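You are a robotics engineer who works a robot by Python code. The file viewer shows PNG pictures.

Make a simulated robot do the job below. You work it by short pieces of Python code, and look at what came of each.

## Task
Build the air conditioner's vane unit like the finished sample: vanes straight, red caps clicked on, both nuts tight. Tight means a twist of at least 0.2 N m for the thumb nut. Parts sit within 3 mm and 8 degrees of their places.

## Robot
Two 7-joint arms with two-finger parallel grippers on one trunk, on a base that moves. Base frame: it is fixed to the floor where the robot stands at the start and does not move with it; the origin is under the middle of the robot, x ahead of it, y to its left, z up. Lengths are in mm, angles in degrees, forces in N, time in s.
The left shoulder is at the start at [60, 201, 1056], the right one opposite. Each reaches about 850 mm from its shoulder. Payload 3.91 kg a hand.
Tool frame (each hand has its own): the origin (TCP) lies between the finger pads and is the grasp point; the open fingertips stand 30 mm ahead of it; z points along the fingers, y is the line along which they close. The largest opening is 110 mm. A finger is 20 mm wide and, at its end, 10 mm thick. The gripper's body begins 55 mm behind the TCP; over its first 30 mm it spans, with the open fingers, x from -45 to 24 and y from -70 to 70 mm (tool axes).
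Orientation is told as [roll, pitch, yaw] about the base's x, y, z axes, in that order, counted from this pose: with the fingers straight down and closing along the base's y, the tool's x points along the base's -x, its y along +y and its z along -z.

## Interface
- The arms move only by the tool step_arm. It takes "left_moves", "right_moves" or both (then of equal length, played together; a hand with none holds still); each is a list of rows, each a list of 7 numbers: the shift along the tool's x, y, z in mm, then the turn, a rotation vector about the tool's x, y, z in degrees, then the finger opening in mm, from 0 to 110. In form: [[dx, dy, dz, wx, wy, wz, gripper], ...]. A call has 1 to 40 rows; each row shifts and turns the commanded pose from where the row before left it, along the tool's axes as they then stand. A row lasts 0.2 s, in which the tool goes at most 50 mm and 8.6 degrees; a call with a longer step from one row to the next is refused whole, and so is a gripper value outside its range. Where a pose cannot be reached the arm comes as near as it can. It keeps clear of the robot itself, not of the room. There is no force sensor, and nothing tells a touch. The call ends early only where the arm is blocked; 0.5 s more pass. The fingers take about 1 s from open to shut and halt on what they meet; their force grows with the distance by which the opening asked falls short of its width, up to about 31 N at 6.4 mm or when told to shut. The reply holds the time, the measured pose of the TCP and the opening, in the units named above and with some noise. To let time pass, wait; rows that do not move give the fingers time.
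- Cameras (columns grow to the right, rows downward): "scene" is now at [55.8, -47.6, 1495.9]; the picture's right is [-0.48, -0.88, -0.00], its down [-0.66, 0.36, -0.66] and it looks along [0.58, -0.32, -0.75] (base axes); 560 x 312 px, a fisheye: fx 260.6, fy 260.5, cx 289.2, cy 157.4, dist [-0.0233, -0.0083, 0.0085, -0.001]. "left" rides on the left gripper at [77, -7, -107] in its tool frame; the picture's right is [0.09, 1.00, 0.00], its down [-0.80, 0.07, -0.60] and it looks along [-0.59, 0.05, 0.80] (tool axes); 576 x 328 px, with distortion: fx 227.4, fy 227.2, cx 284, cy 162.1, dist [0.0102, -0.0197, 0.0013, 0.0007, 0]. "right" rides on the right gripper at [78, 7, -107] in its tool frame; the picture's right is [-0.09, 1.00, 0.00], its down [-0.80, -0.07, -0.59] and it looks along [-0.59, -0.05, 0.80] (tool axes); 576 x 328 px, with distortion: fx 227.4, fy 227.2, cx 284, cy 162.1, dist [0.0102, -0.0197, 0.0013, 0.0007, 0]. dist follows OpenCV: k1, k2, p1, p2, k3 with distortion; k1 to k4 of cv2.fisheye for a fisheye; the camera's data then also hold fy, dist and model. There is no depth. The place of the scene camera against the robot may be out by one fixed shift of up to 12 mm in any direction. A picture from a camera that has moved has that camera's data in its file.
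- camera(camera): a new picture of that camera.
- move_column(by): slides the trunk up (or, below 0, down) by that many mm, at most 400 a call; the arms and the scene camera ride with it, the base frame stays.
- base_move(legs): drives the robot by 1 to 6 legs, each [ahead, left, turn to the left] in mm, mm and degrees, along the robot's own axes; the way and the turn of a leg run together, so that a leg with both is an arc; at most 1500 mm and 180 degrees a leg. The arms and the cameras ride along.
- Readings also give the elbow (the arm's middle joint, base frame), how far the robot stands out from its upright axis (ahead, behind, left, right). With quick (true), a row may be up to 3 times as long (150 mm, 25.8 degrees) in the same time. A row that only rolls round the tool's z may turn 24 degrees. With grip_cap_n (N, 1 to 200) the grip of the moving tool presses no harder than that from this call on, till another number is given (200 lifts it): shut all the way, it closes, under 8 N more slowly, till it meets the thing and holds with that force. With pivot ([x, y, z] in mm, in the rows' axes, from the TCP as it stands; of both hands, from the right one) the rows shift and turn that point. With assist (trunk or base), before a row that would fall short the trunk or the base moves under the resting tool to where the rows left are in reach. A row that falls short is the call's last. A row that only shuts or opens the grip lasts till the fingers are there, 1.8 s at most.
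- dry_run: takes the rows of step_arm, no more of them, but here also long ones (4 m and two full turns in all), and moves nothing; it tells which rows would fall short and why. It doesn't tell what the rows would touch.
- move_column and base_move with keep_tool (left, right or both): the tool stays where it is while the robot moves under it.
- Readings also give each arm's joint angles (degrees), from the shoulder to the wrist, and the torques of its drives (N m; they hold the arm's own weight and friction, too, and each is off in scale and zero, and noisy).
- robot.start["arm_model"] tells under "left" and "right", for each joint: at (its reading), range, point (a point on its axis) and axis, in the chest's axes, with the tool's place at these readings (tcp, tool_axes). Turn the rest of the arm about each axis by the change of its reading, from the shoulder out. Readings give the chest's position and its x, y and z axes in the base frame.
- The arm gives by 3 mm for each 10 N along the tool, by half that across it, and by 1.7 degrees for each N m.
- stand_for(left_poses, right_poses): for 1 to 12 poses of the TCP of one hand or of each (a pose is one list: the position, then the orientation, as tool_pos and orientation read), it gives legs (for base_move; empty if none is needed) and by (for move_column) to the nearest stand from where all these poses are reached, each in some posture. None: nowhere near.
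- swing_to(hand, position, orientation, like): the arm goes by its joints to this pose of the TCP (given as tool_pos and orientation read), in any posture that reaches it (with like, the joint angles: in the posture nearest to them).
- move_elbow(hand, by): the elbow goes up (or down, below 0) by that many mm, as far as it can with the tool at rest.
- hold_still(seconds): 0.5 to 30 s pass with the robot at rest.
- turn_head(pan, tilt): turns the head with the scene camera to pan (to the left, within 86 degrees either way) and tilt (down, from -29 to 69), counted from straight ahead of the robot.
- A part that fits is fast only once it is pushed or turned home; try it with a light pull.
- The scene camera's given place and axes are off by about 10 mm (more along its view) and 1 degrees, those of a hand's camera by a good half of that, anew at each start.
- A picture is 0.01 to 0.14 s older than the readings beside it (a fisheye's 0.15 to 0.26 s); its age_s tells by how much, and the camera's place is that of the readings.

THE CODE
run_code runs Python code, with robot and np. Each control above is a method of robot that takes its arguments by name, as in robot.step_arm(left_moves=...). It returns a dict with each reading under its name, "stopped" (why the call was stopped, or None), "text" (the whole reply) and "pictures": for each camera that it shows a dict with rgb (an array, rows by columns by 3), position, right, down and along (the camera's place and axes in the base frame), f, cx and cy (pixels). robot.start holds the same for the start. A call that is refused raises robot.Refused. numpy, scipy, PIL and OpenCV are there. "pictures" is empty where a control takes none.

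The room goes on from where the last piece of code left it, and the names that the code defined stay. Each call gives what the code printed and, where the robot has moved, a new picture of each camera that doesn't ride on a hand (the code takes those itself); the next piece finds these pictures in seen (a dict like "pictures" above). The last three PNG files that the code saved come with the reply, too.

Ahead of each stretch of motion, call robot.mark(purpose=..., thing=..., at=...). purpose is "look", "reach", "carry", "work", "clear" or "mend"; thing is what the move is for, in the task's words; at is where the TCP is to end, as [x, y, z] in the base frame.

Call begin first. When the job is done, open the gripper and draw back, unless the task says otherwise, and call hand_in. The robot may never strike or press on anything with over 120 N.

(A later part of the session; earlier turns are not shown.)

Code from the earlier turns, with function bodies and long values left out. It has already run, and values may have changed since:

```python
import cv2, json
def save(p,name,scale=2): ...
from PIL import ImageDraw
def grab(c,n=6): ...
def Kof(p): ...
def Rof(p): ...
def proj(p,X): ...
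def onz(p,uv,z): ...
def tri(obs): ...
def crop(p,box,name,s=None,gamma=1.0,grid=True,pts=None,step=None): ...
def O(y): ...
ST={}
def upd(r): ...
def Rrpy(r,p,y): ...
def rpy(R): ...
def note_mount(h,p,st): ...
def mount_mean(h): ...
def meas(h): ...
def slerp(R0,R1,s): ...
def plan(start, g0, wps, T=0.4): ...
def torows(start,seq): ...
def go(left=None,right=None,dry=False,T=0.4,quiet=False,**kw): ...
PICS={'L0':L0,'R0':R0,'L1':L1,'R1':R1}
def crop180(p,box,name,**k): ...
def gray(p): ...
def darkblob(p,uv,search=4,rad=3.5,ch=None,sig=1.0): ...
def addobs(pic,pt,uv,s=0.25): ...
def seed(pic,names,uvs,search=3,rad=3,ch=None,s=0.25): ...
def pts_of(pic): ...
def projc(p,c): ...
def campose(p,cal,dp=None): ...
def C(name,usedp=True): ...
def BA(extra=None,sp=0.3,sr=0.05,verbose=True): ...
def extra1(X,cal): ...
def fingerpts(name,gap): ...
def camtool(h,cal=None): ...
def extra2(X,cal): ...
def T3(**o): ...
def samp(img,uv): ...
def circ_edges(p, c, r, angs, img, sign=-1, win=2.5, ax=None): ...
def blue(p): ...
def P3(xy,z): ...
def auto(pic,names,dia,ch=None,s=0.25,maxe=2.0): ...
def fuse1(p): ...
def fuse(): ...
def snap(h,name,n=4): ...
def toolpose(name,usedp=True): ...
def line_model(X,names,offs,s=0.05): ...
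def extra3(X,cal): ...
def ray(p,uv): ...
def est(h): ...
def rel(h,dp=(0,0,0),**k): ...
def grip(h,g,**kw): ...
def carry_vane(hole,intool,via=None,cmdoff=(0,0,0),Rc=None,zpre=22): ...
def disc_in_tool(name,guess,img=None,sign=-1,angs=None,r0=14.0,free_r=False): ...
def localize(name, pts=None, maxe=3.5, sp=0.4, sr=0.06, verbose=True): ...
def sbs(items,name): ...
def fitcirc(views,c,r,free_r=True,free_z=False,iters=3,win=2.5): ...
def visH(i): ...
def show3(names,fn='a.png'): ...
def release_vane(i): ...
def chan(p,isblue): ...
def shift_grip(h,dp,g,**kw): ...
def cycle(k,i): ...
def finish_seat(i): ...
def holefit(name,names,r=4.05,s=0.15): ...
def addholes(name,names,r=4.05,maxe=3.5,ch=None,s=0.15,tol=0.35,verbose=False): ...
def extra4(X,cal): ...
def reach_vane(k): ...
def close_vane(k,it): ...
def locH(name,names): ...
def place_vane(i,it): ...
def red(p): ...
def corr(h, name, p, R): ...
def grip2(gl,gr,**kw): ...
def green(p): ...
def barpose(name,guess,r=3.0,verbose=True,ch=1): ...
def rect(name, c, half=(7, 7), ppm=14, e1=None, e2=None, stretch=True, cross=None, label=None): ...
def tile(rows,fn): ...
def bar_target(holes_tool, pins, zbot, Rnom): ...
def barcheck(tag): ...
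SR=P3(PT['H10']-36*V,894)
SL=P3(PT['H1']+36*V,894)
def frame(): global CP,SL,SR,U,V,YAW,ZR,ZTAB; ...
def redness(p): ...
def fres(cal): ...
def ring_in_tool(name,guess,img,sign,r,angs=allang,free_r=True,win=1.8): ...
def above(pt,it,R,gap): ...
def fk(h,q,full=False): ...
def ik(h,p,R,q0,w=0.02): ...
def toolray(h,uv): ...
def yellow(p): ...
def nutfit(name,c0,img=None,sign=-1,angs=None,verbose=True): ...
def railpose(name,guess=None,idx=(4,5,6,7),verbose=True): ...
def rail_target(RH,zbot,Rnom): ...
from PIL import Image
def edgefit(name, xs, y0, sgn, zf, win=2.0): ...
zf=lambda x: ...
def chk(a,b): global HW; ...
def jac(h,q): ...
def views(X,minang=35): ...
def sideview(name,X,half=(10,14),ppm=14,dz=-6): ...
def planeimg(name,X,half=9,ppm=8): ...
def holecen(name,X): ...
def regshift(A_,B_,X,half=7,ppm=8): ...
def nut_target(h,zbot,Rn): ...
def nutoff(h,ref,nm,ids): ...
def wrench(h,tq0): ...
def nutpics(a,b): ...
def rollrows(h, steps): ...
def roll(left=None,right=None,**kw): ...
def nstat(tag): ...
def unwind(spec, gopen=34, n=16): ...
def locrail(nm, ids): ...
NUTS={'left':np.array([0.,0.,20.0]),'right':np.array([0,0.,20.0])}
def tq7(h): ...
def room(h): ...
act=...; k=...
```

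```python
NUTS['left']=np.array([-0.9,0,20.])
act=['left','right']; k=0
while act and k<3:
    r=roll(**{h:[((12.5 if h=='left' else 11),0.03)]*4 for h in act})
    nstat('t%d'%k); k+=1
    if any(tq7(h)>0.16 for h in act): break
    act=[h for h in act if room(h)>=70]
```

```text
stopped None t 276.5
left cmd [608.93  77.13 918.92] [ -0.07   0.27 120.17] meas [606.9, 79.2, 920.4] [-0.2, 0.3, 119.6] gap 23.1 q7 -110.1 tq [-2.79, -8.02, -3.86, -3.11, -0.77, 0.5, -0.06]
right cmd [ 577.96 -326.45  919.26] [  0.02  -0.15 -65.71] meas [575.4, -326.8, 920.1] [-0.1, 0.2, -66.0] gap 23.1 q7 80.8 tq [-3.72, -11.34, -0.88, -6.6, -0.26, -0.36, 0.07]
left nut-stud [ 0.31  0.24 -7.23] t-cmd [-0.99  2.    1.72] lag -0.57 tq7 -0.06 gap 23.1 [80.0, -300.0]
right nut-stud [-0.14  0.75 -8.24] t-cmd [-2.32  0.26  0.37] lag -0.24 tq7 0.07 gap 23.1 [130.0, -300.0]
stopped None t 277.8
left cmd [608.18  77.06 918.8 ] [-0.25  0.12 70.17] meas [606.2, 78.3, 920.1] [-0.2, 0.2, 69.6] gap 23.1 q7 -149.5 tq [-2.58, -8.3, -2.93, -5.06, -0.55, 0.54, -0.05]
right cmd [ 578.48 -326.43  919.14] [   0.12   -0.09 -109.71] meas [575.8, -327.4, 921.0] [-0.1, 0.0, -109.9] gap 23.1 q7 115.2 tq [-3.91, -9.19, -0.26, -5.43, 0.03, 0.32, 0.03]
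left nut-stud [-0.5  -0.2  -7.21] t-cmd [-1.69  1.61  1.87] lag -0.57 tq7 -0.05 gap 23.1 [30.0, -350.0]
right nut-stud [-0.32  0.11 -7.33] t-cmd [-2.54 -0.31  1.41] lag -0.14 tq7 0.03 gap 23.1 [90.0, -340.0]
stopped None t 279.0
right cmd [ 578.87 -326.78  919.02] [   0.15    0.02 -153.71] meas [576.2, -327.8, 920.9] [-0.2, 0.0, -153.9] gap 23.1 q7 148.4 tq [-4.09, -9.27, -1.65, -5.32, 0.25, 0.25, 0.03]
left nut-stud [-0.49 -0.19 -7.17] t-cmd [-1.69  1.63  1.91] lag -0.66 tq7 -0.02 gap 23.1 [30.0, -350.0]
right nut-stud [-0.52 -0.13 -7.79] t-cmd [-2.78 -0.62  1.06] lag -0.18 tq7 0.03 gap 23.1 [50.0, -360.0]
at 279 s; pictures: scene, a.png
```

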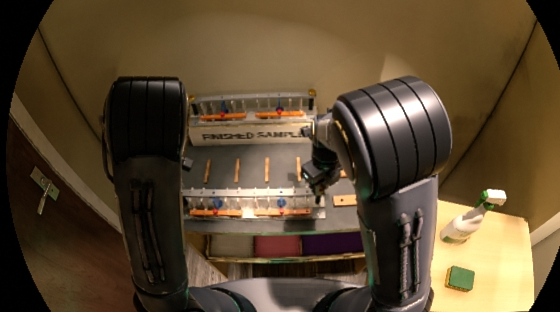

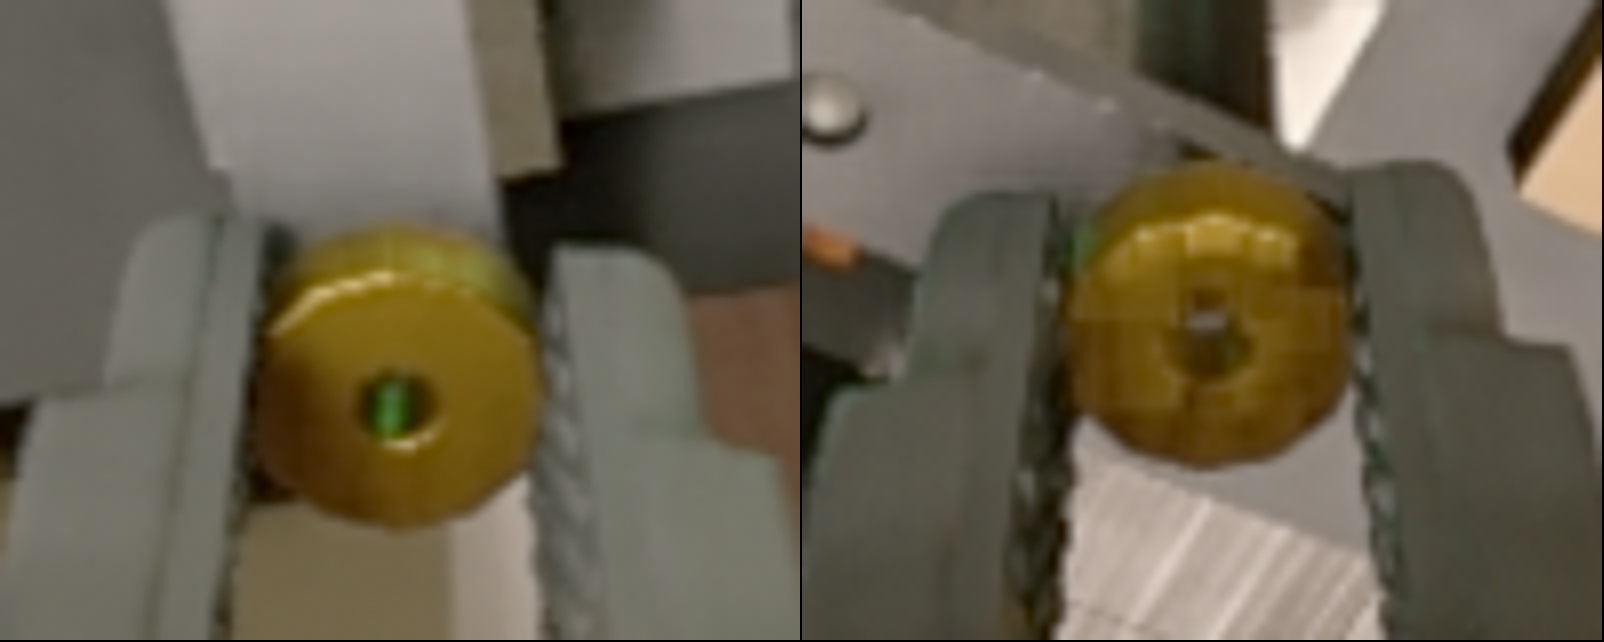

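```python
def holepx(nm,g):
    # centre of the nut's outline (top face) from its lower half + bore, crude: bore blob
    im=PICS[nm]['rgb']; return g
obsR={'cR':(1207,322),'eR':(1208,322),'gR':(1207,321),'iR':(1208,337),'jR':(1207,337),'nR':(1208,337),'pR':(1207,330),'qR':(1209,333),'r0R':(1208,348),'sR':(1208,347),'t2R':(1208,346),'hR':(1207,360),'oR':(1192,335)}
for nm,(u,v) in obsR.items():
    uv=(235+(u-802)/8-0.5,105+v/8-0.5)
    try:
        addholes(nm,['RF1','RF2','RK1','RK2','RK3','RK4'],r=4.5); localize(nm,verbose=False)
    except Exception as e: pass
    c=C(nm); o=np.array(c['position']); P_=onz(c,uv,900.); d=P_-o
    s=((SR[:2]-o[:2])@d[:2])/(d[:2]@d[:2]); X=o+s*d
    print(nm,round(rpy(toolpose(nm)[1])[2]),(X-SR).round(2),round(X[2],2))
obsL={'cL':(400,372),'dL':(401,372),'eL':(399,375),'gL':(400,376),'hL':(397,397),'iL':(398,391),'jL':(401,392),'kL':(399,407),'nL':(398,405),'oL':(403,398),'pL':(400,388),'qL':(400,389),'sL':(399,406),'t2L':(397,407)}
for nm,(u,v) in obsL.items():
    uv=(235+u/8-0.5,105+v/8-0.5)
    c=C(nm); o=np.array(c['position']); P_=onz(c,uv,900.); d=P_-o
    s=((SL[:2]-o[:2])@d[:2])/(d[:2]@d[:2]); X=o+s*d
    print(nm,round(rpy(toolpose(nm)[1])[2]),(X-SL).round(2),round(X[2],2))
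```

```text
cR -155 [-0.03  0.08 11.11] 905.98
eR 49 [-0.15  0.14  8.28] 903.15
gR -176 [-0.   -0.6   7.18] 902.05
iR -176 [ 0.   -0.18  8.06] 902.93
jR 64 [-0.05  0.03  7.57] 902.44
nR -171 [ 0.03 -0.33  6.96] 901.83
pR 84 [ 0.25 -0.04  6.36] 901.23
qR 34 [-0.14  0.25  6.14] 901.01
r0R -10 [0.04 0.14 6.45] 901.32
sR -22 [0.05 0.1  6.44] 901.31
t2R -154 [ 0.01 -0.03  6.05] 900.93
hR -176 [ 0.   -0.36  7.27] 902.14
oR 159 [0.11 0.24 7.08] 901.96
cL 15 [ 0.08 -0.21 10.45] 905.33
dL -75 [-1.   -0.38  8.25] 903.12
eL -141 [-0.64  0.64  8.68] 903.55
gL 57 [ 0.22 -0.12  7.39] 902.26
hL 27 [ 0.05 -0.08  8.6 ] 903.47
iL 27 [ 0.3  -0.47  7.83] 902.71
jL -93 [-0.01 -0.    7.5 ] 902.37
kL 177 [ 0.02 -0.4   8.35] 903.22
nL 53 [ 0.12 -0.07  6.78] 901.65
oL 23 [ 0.02 -0.03  6.76] 901.64
pL -52 [-0.07 -0.07  6.21] 901.08
qL -102 [ 0.07 -0.01  6.24] 901.11
sL 170 [0.02 0.26 6.91] 901.78
t2L 70 [-0.37  0.1   6.47] 901.34
at 279 s; pictures: none, as the robot has not moved
```

```python
unwind({'left':(300,[609.3,77.6,918.9]),'right':(300,[577.6,-327.3,919.4])},n=13)
nstat('u')
```

```text
stopped None t 282.8
left cmd [609.3  77.6 918.9] [-0.23 -0.16 10.17] meas [607.4, 80.8, 920.5] [0.2, 0.1, 10.2] gap 34.1 q [-38.3, 88.4, -109.3, 110.4, -104.1, -87.9, 121.3] tq [-5.2, -12.5, -5.37, -2.06, -0.16, 0.09, -0.01]
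right cmd [ 577.6 -327.3  919.4] [  0.06   0.14 146.29] meas [575.5, -327.9, 921.9] [0.2, -0.1, 146.2] gap 34.2 q [-0.9, 36.0, 23.1, 109.2, -41.6, 53.3, -100.8] tq [-4.44, -11.36, 3.02, -4.4, 0.09, 0.03, 0.04]
left nut-stud [ 0.86  0.95 -6.85] t-cmd [-1.88  2.66  2.12] lag -0.01 tq7 -0.01 gap 34.1 [330.0, -50.0]
right nut-stud [-1.76  0.27 -6.33] t-cmd [-2.71 -0.22  2.14] lag -0.06 tq7 0.04 gap 34.2 [340.0, -80.0]
at 283 s; pictures: scene, a.png
```

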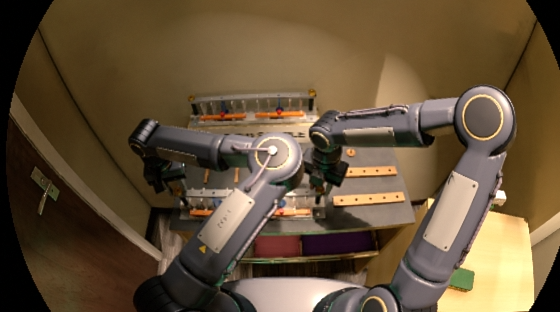

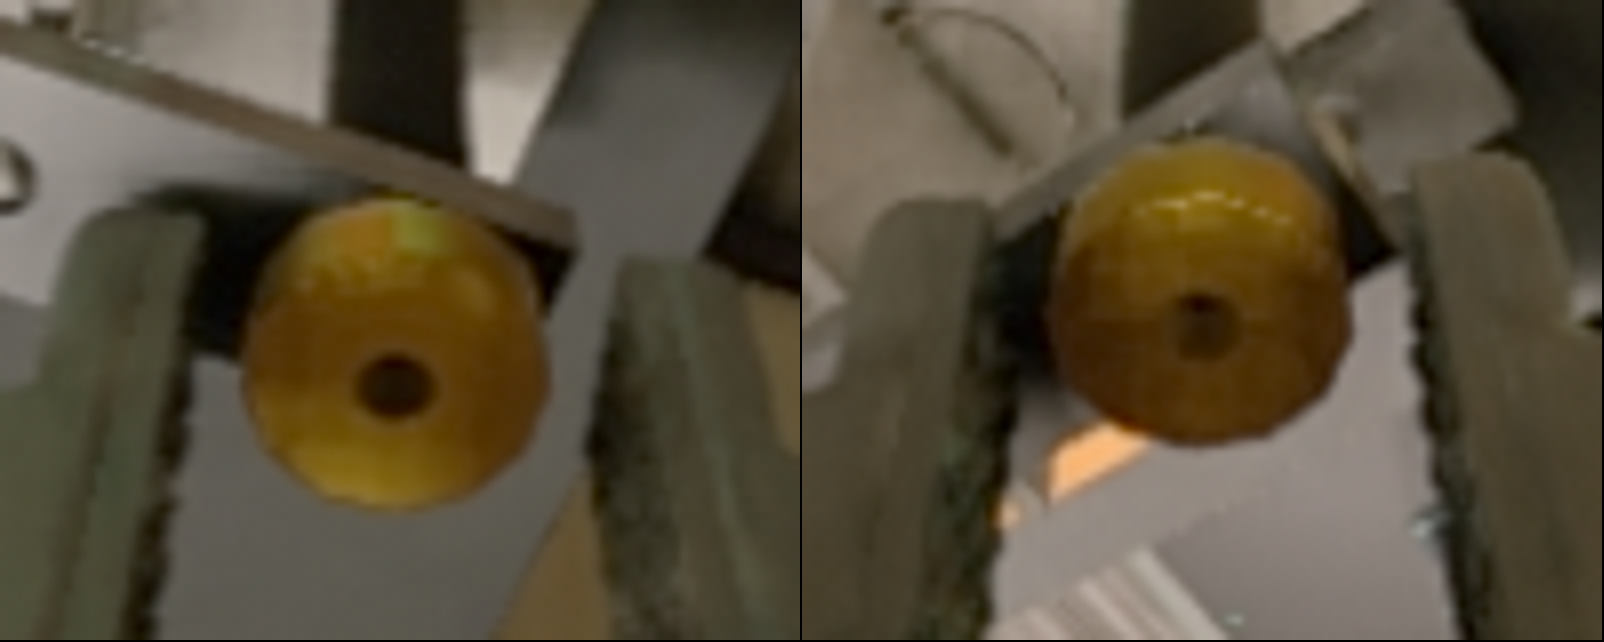

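```python
grip2(0,0)
NUTS={'left':np.array([0.2,-0.2,20.0]),'right':np.array([0.2,-0.5,20.0])}
act=['left','right']; k=0
while act and k<3:
    r=roll(**{h:[(12.5,0.04)]*4 for h in act})
    nstat('v%d'%k); k+=1
    if any(tq7(h)>0.16 for h in act): break
    act=[h for h in act if room(h)>=70]
```

```text
gaps 24.6 24.8 None
stopped None t 284.7
left cmd [609.42  77.39 918.74] [ -0.02  -0.28 -39.83] meas [607.8, 79.6, 920.8] [-0.3, -0.3, -39.7] gap 24.6 q7 72.8 tq [-4.07, -11.76, -5.36, -1.99, -0.19, 0.85, -0.09]
right cmd [ 577.53 -326.85  919.24] [-0.07  0.14 96.29] meas [576.4, -326.7, 920.8] [0.0, 0.1, 96.2] gap 24.8 q7 -55.9 tq [-3.57, -10.84, 2.34, -4.59, -0.08, 0.57, 0.02]
left nut-stud [ 0.3  -0.34 -7.22] t-cmd [-1.48  2.1   1.91] lag 0.1 tq7 -0.09 gap 24.6 [280.0, -100.0]
right nut-stud [ 0.81  0.34 -7.86] t-cmd [-1.28 -0.08  0.77] lag -0.17 tq7 0.02 gap 24.8 [290.0, -130.0]
stopped None t 286.4
left cmd [609.34  77.17 918.58] [  0.2   -0.19 -89.83] meas [607.3, 79.3, 920.6] [0.0, -0.2, -89.9] gap 24.6 q7 24.2 tq [-3.88, -11.27, -5.44, -2.6, -0.12, 0.78, -0.06]
right cmd [ 577.82 -326.51  919.08] [-0.15  0.04 46.29] meas [576.3, -327.1, 919.4] [-0.1, 0.0, 46.2] gap 24.3 q7 -12.2 tq [-5.02, -12.74, 3.55, -6.0, 0.31, 0.38, -0.07]
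left nut-stud [-0.3  -0.45 -6.69] t-cmd [-2.06  1.9   2.6 ] lag -0.02 tq7 -0.06 gap 24.6 [230.0, -150.0]
right nut-stud [ 0.34 -0.16 -8.07] t-cmd [-1.76 -0.6   0.72] lag -0.16 tq7 -0.07 gap 24.3 [240.0, -180.0]
stopped None t 287.7
left cmd [609.12  77.08 918.42] [   0.28    0.03 -139.83] meas [606.0, 79.4, 920.9] [0.0, -0.2, -140.3] gap 24.7 q7 -22.9 tq [-4.15, -11.43, -5.38, -4.39, 0.22, 0.86, -0.1]
right cmd [ 578.28 -326.51  918.92] [-0.12 -0.09 -3.71] meas [576.4, -326.9, 919.8] [-0.1, 0.2, -3.7] gap 24.3 q7 30.2 tq [-5.89, -10.8, 2.68, -6.3, 0.55, -0.13, 0.07]
left nut-stud [-1.15 -0.22 -7.32] t-cmd [-2.84  2.06  2.14] lag -0.45 tq7 -0.1 gap 24.7 [180.0, -200.0]
right nut-stud [ 0.39 -0.06 -8.27] t-cmd [-1.58 -0.5   0.68] lag -0.04 tq7 0.07 gap 24.3 [180.0, -230.0]
at 288 s; pictures: scene, a.png
```

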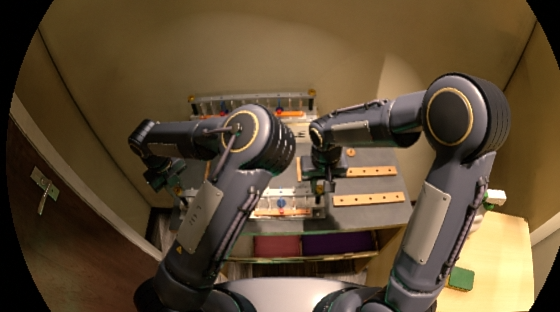

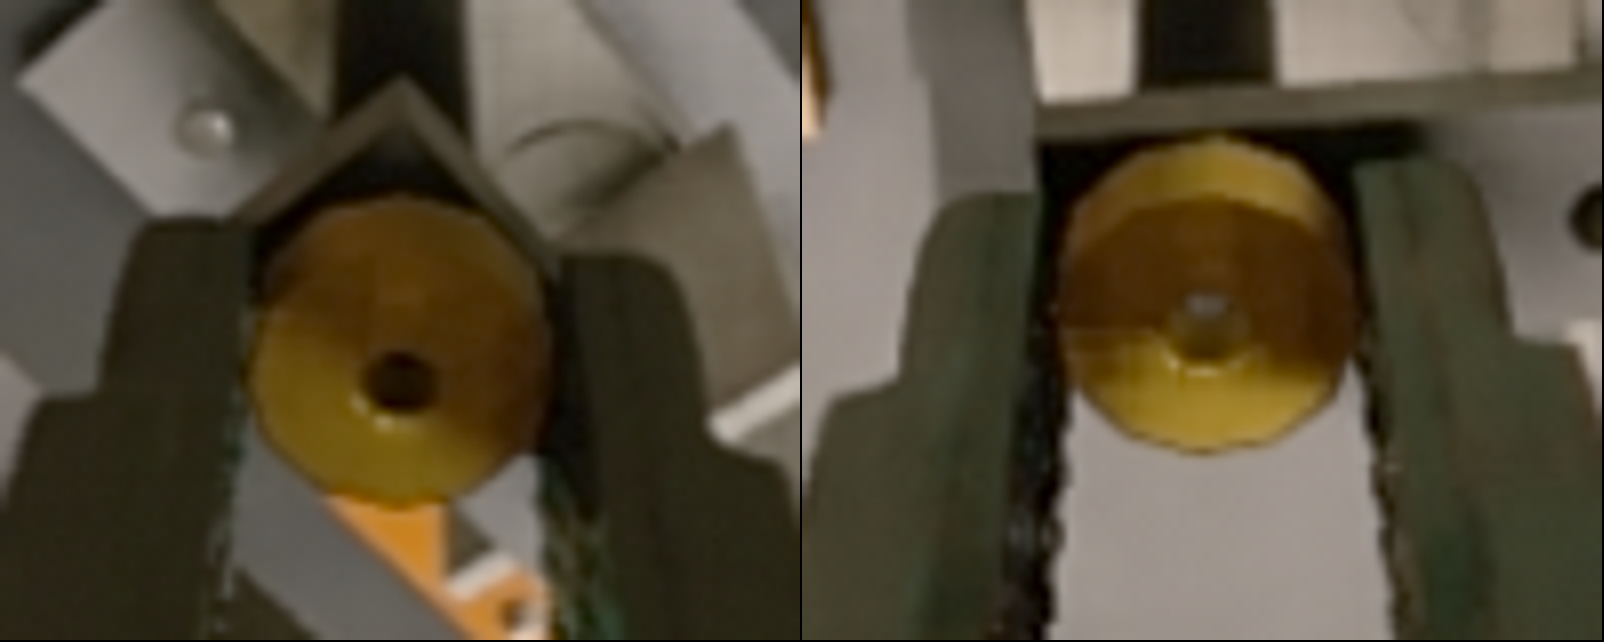

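```python
NUTS={'left':np.array([0.,0,20.0]),'right':np.array([0.,-0.2,20.0])}
act=['left','right']; k=0
while act and k<3:
    r=roll(**{h:[(12.5,0.04)]*4 for h in act})
    nstat('w%d'%k); k+=1
    if any(tq7(h)>0.16 for h in act): break
    act=[h for h in act if room(h)>=70]
```

```text
stopped None t 288.9
left cmd [609.12  77.08 918.26] [  0.16   0.23 170.17] meas [606.1, 78.6, 920.5] [0.1, 0.1, 170.0] gap 24.7 q7 -68.2 tq [-3.98, -10.33, -4.44, -4.82, 0.23, 0.77, -0.01]
right cmd [ 578.42 -326.59  918.76] [ -0.01  -0.16 -53.71] meas [576.2, -327.4, 919.7] [-0.2, -0.1, -54.0] gap 24.3 q7 71.5 tq [-6.69, -11.32, 2.91, -6.84, 0.92, -0.24, 0.0]
left nut-stud [-1.25 -0.61 -7.52] t-cmd [-3.01  1.97  2.09] lag -0.12 tq7 -0.01 gap 24.7 [130.0, -250.0]
right nut-stud [-0.11 -0.47 -8.34] t-cmd [-2.35 -1.13  0.77] lag -0.28 tq7 0.0 gap 24.3 [140.0, -280.0]
stopped None t 290.1
left cmd [609.12  77.08 918.1 ] [ -0.07   0.27 120.17] meas [606.3, 78.9, 920.4] [-0.1, 0.2, 119.9] gap 24.6 q7 -110.8 tq [-4.3, -8.71, -3.14, -4.65, -0.08, -0.11, 0.0]
right cmd [ 578.46 -326.76  918.6 ] [   0.11   -0.11 -103.71] meas [575.7, -326.6, 918.9] [-0.1, -0.4, -104.1] gap 24.3 q7 111.2 tq [-6.34, -10.96, 0.99, -7.94, 0.84, -0.71, 0.04]
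left nut-stud [-0.9  -0.43 -6.7 ] t-cmd [-2.73  2.12  3.07] lag -0.27 tq7 0.0 gap 24.6 [80.0, -300.0]
right nut-stud [-0.59 -0.06 -8.25] t-cmd [-2.75 -0.62  1.03] lag -0.39 tq7 0.04 gap 24.3 [90.0, -330.0]
stopped None t 291.4
left cmd [609.12  77.08 917.94] [-0.25  0.12 70.17] meas [606.7, 79.5, 921.1] [0.1, -0.1, 70.0] gap 24.2 q7 -150.6 tq [-3.54, -8.64, -2.93, -4.76, -0.13, 0.6, -0.03]
right cmd [ 578.35 -326.89  918.44] [   0.15    0.02 -153.71] meas [575.4, -326.7, 920.3] [0.1, 0.0, -154.2] gap 23.4 q7 149.2 tq [-5.99, -9.99, -0.38, -5.69, 0.7, 0.41, 0.05]
left nut-stud [-0.65  0.57 -6.9 ] t-cmd [-2.34  2.97  3.03] lag -0.16 tq7 -0.03 gap 24.2 [30.0, -350.0]
right nut-stud [-0.2   0.44 -7.69] t-cmd [-2.54 -0.29  1.74] lag -0.45 tq7 0.05 gap 23.4 [50.0, -360.0]
at 291 s; pictures: scene, a.png
```

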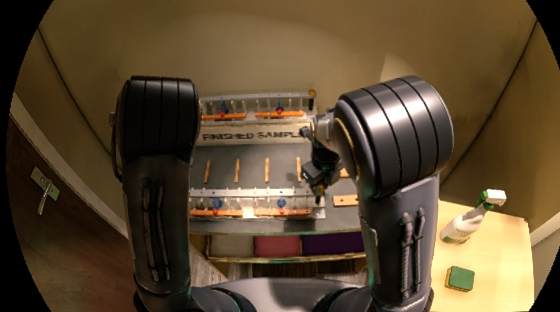

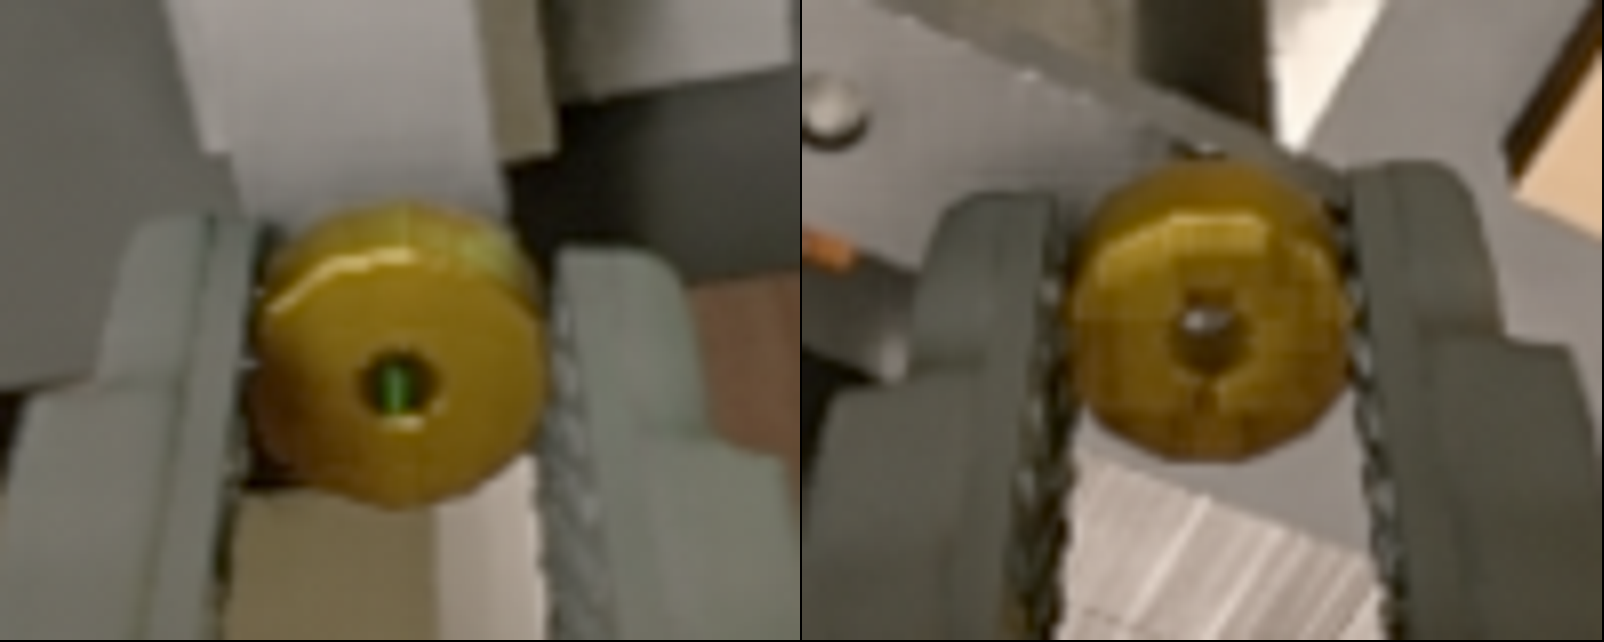

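```python
for nm,(u,v),S_ in [('t2R',(1208-802,346),SR),('w2R',(1208-802,340),SR),('v2R',(1208-802,328),SR),('uR',(1200-802,325),SR),('t2L',(397,407),SL),('w2L',(398,385),SL),('v2L',(400,383),SL),('uL',(396,386),SL)]:
    uv=(235+u/8-0.5,105+v/8-0.5)
    if nm[-1]=='R':
        addholes(nm,['RF1','RF2','RK1','RK2','RK3','RK4'],r=4.5); localize(nm,verbose=False)
    c=C(nm); o=np.array(c['position']); P_=onz(c,uv,900.); d=P_-o
    s=((S_[:2]-o[:2])@d[:2])/(d[:2]@d[:2]); X=o+s*d
    print(nm,round(rpy(toolpose(nm)[1])[2]),(X-S_).round(2),round(X[2],2))
def bore(n,cy):
    im=PICS[n]['rgb'][cy-9:cy+9,276:294]; im=(im/np.percentile(im,99)).clip(0,1)**0.6*255
    I=Image.fromarray(im.astype(np.uint8)).resize((234,234),Image.BICUBIC); ImageDraw.Draw(I).text((2,2),n,fill=(0,255,0)); return I
tile([[bore(n,147) for n in ['cR','gR','mR','nR','t2R','v2R','w2R']],[bore(n,154) for n in ['cL','gL','mL','nL','t2L','w1L','w2L']]],'a.png')
Image.fromarray(PICS['w2R']['rgb'].clip(0,255).astype(np.uint8)).resize((1728,984),Image.LANCZOS).save('b.png')
Image.fromarray(PICS['w2L']['rgb'].clip(0,255).astype(np.uint8)).resize((1728,984),Image.LANCZOS).save('c.png')
```

```text
t2R -154 [ 0.01 -0.03  6.05] 900.93
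w2R -154 [ 0.   -0.    4.62] 899.49
v2R -4 [0.03 0.22 5.15] 900.02
uR 146 [0.09 0.12 5.87] 900.74
t2L 70 [-0.37  0.1   6.47] 901.34
w2L 70 [-0.62  0.16  5.73] 900.6
v2L -140 [-0.3   0.29  6.21] 901.08
uL 10 [-0.12  0.44  5.69] 900.56
at 291 s; pictures: a.png, b.png, c.png
```

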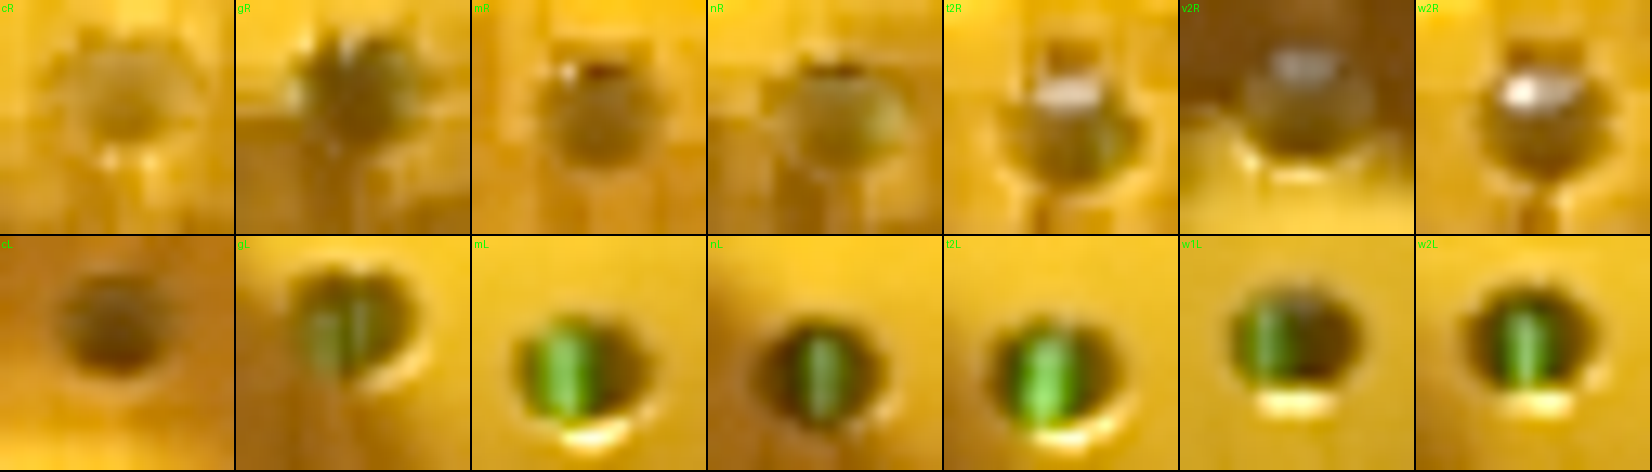

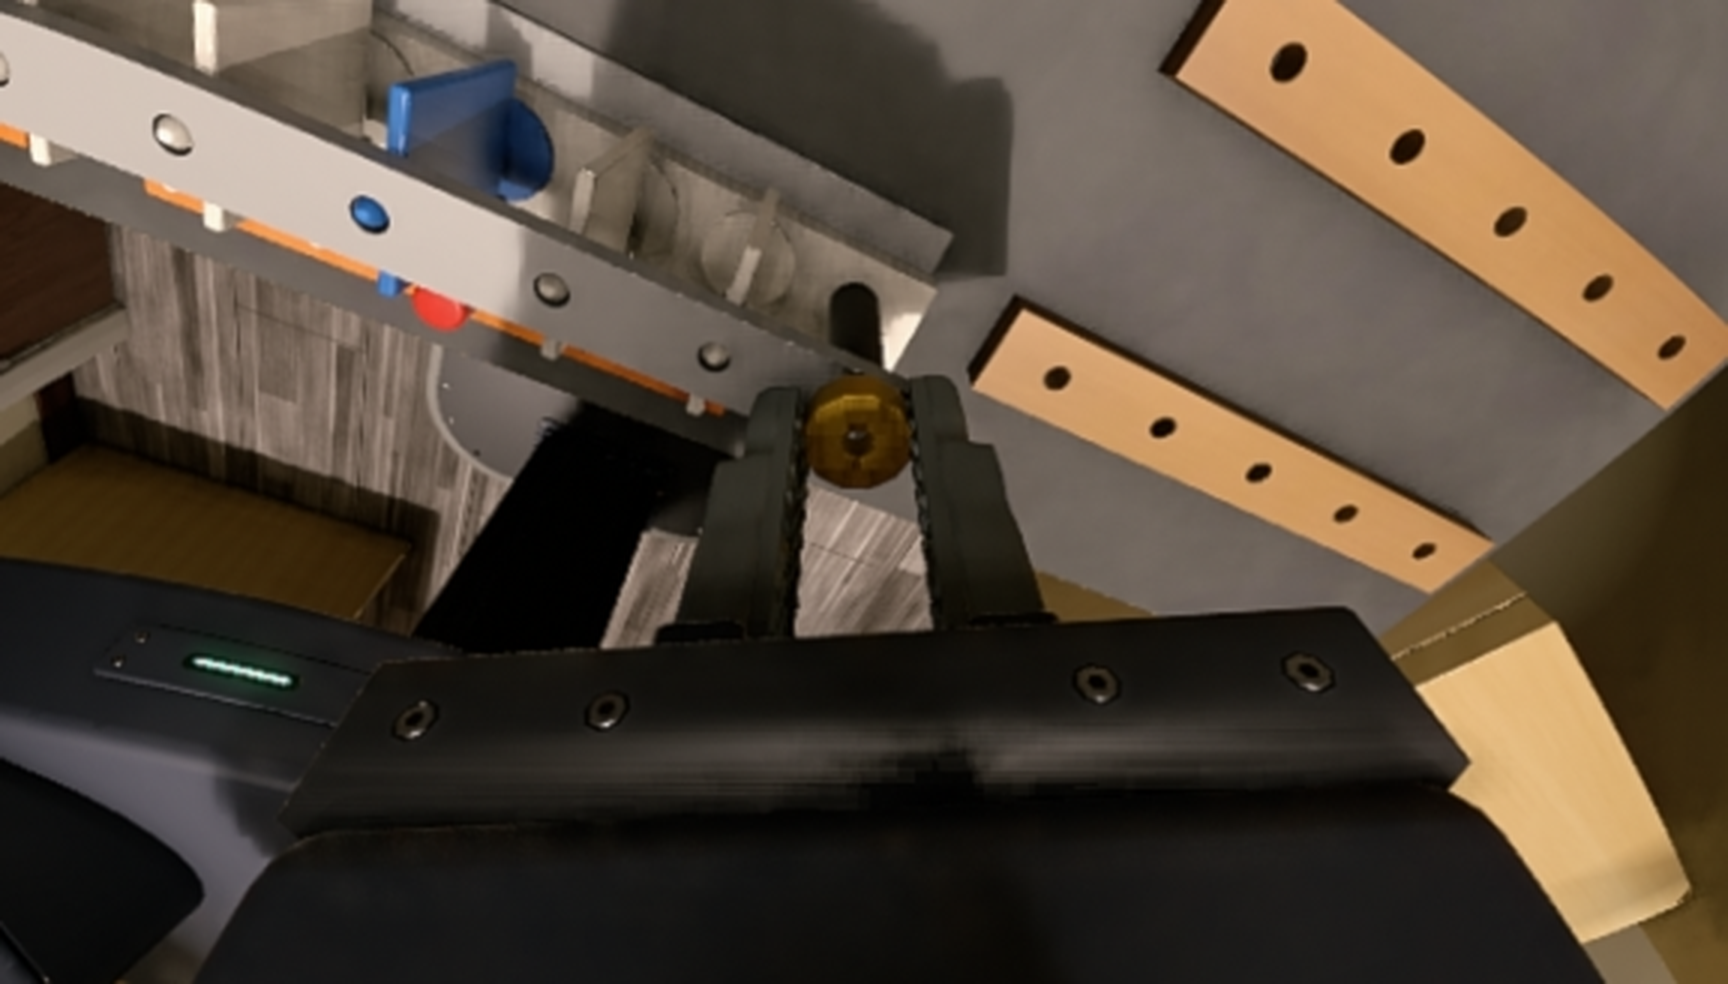

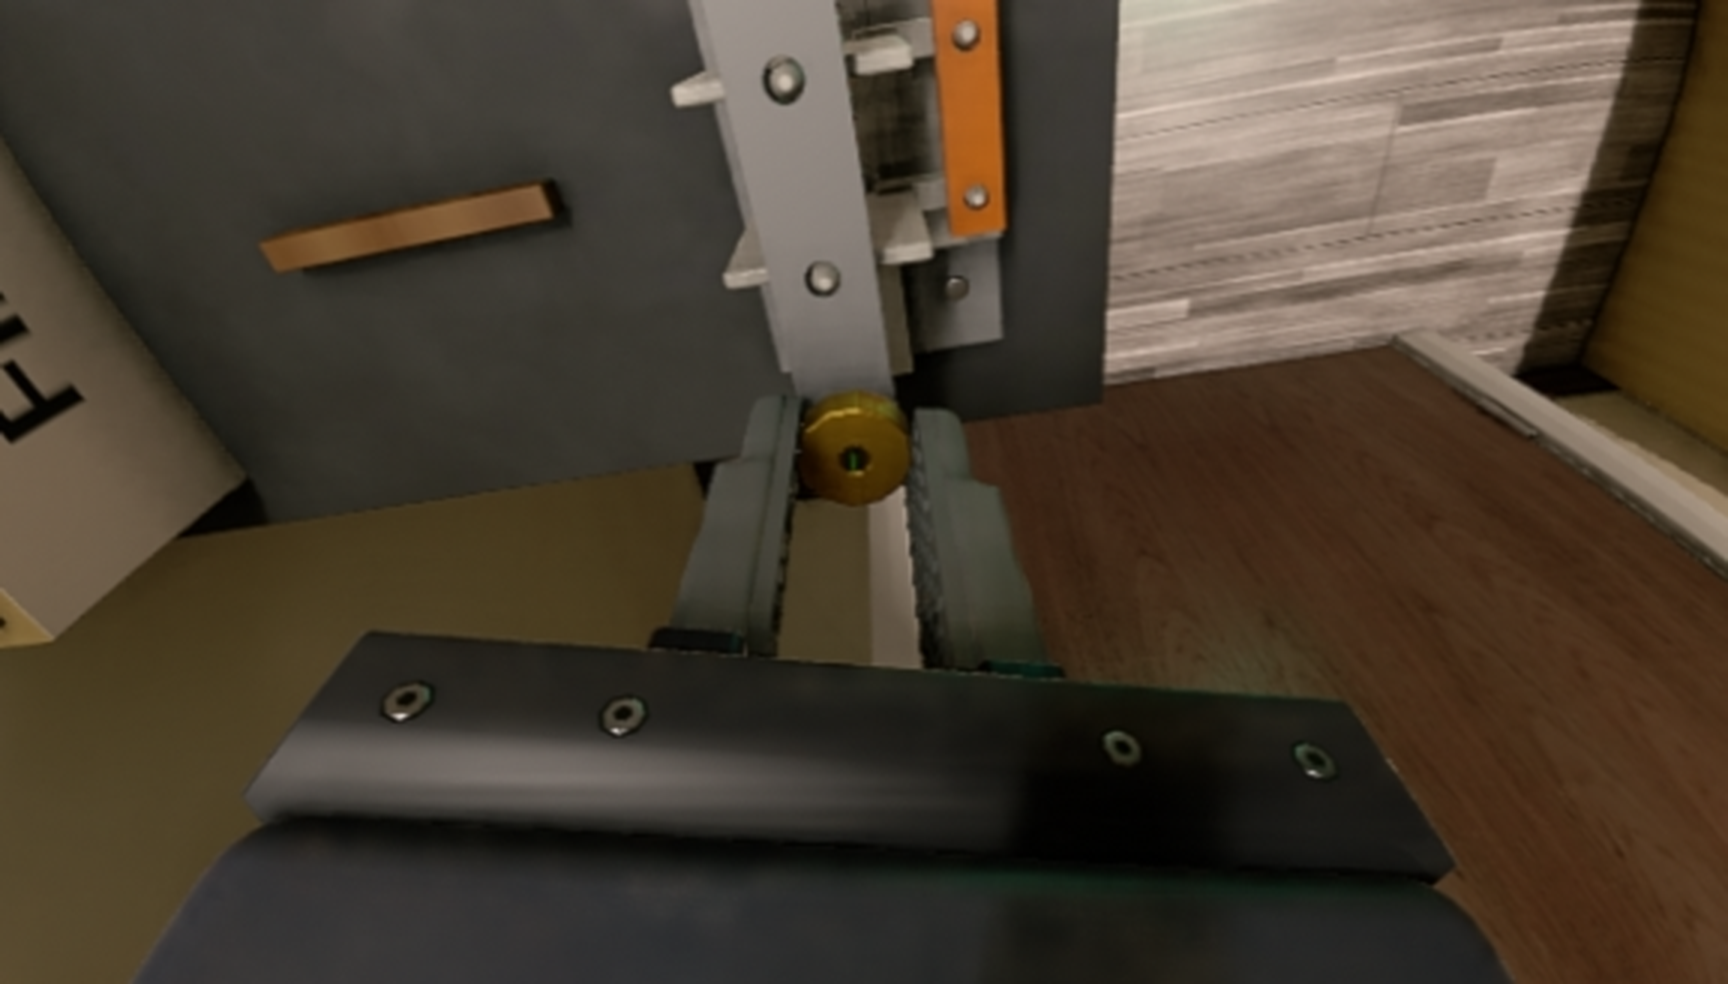

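```python
def nuttop(n,ppm=8,half=16,z=20.):
    t,R=toolpose(n); a=np.arange(-half,half,1/ppm)
    G_=np.stack(np.broadcast_arrays(-a[:,None],a[None,:],z),-1)@R.T+t
    uv=proj(C(n),G_.reshape(-1,3)).reshape(len(a),len(a),2).astype(np.float32)
    im=cv2.remap(PICS[n]['rgb'].astype(np.float32),uv[...,0],uv[...,1],cv2.INTER_CUBIC)
    im=(im/np.percentile(im,99)).clip(0,1)**0.6*255
    I=Image.fromarray(im.astype(np.uint8)); ImageDraw.Draw(I).text((2,2),n+' %.0f'%rpy(R)[2],fill=(0,255,0)); return I
tile([[nuttop(n+s) for n in ['u','v0','v1','v2','w0','w1','w2']] for s in 'RL']+[[nuttop(n+s) for n in ['p','q','r0','s','t0','t1','t2']] for s in 'RL'],'a.png')
```

```text
at 291 s; pictures: a.png
```

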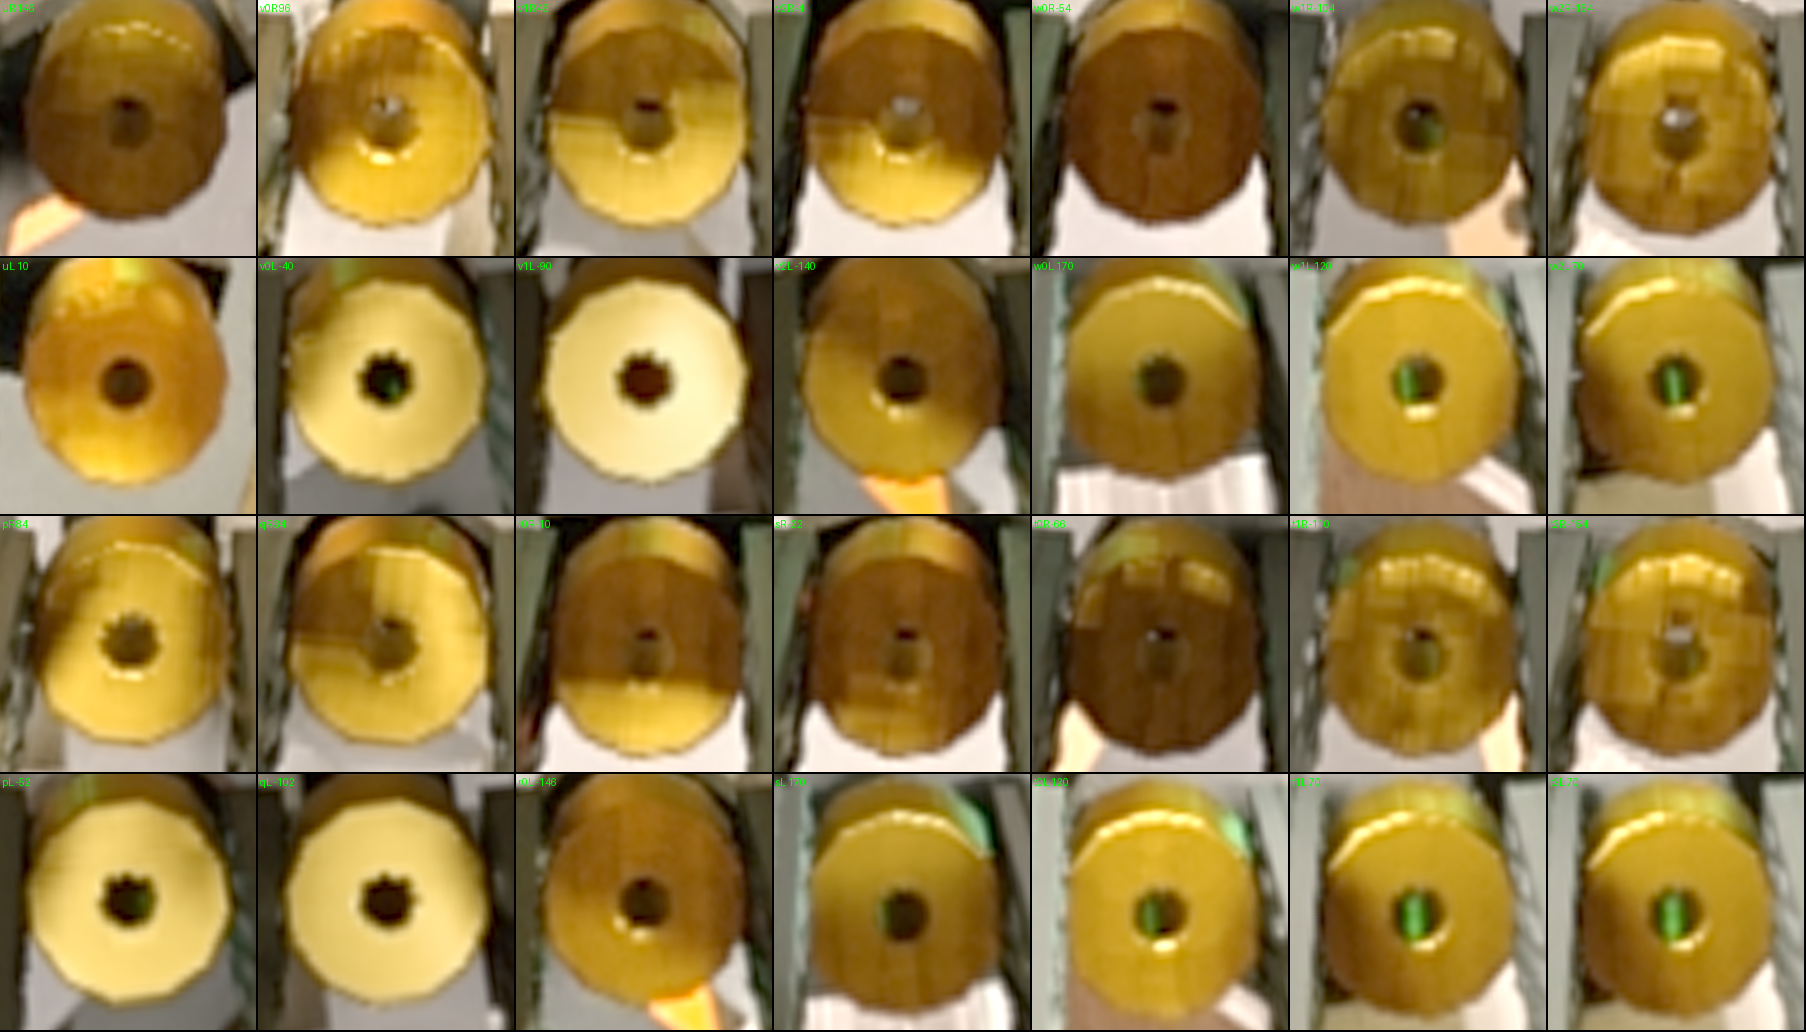

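```python
unwind({'left':(300,[609.3,77.4,918.0]),'right':(300,[577.9,-327.0,918.3])},n=13)
nstat('x')
tile([[nuttop(n+s) for n in ['u','w2','x']] for s in 'RL'],'b.png')
```

```text
stopped None t 295.8
left cmd [609.3  77.4 918. ] [-0.23 -0.16 10.17] meas [606.6, 78.9, 920.1] [0.0, -0.4, 10.2] gap 34.1 q [-38.4, 88.9, -109.4, 111.0, -103.3, -88.1, 120.8] tq [-4.88, -12.18, -5.25, -1.72, -0.07, 0.12, -0.04]
right cmd [ 577.9 -327.   918.3] [  0.06   0.14 146.29] meas [576.2, -325.7, 920.4] [0.1, 0.0, 146.4] gap 34.4 q [-0.8, 36.3, 23.1, 109.1, -41.9, 53.1, -100.8] tq [-3.75, -10.71, 3.26, -4.35, -0.05, 0.02, -0.04]
left nut-stud [-0.52 -0.65 -7.05] t-cmd [-2.67  1.5   2.83] lag 0.06 tq7 -0.04 gap 34.1 [330.0, -50.0]
right nut-stud [-0.19  1.05 -7.1 ] t-cmd [-2.23  0.45  2.48] lag 0.14 tq7 -0.04 gap 34.4 [340.0, -80.0]
at 296 s; pictures: scene, a.png, b.png
```

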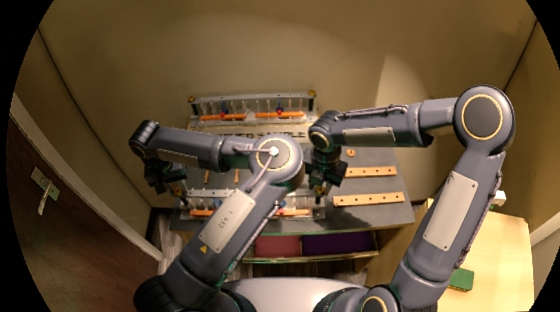

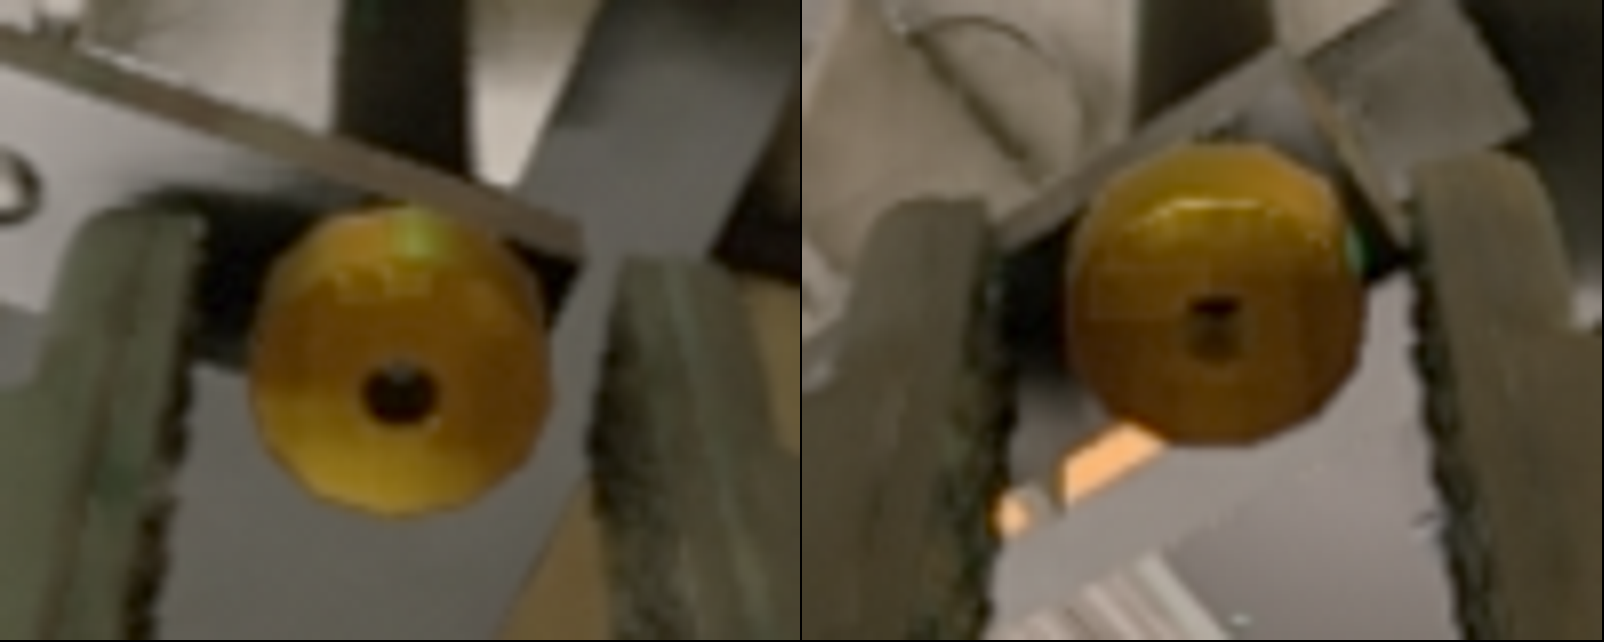

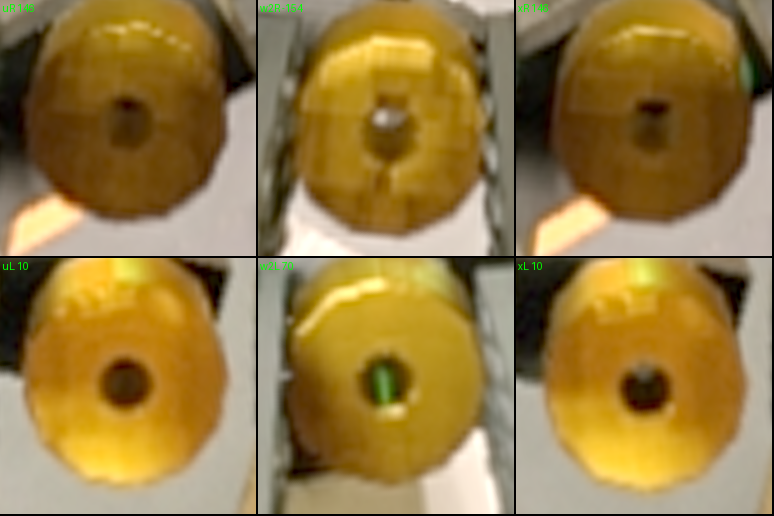

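```python
grip2(0,0)
NUTS={'left':np.array([0.,0.,20.0]),'right':np.array([0.,0.2,20.0])}
snap('left','yL'); snap('right','yR')
r=roll(left=[(11,0.03)]*4,right=[(11,0.03)]*4)
nstat('y0')
tile([[nuttop(n+s) for n in ['x','y','y0']] for s in 'RL'],'b.png')
```

```text
gaps 24.8 24.6 None
stopped None t 298.1
left cmd [609.3   77.4  917.88] [ -0.05  -0.27 -33.83] meas [606.5, 79.4, 920.4] [0.3, -0.2, -33.9] gap 24.8 q7 77.8 tq [-5.47, -12.22, -4.96, -2.16, -0.2, -0.17, -0.07]
right cmd [ 577.98 -327.12  918.18] [ -0.05   0.15 102.29] meas [576.0, -328.0, 920.6] [0.2, 0.2, 102.1] gap 24.6 q7 -61.3 tq [-4.75, -9.62, 3.26, -5.7, 0.01, -0.71, 0.08]
left nut-stud [-0.57  0.15 -6.42] t-cmd [-2.67  2.27  3.57] lag -0.15 tq7 -0.07 gap 24.8 [290.0, -90.0]
right nut-stud [-0.72 -0.18 -7.26] t-cmd [-2.51 -0.37  2.44] lag -0.16 tq7 0.08 gap 24.6 [290.0, -130.0]
at 298 s; pictures: scene, a.png, b.png
```

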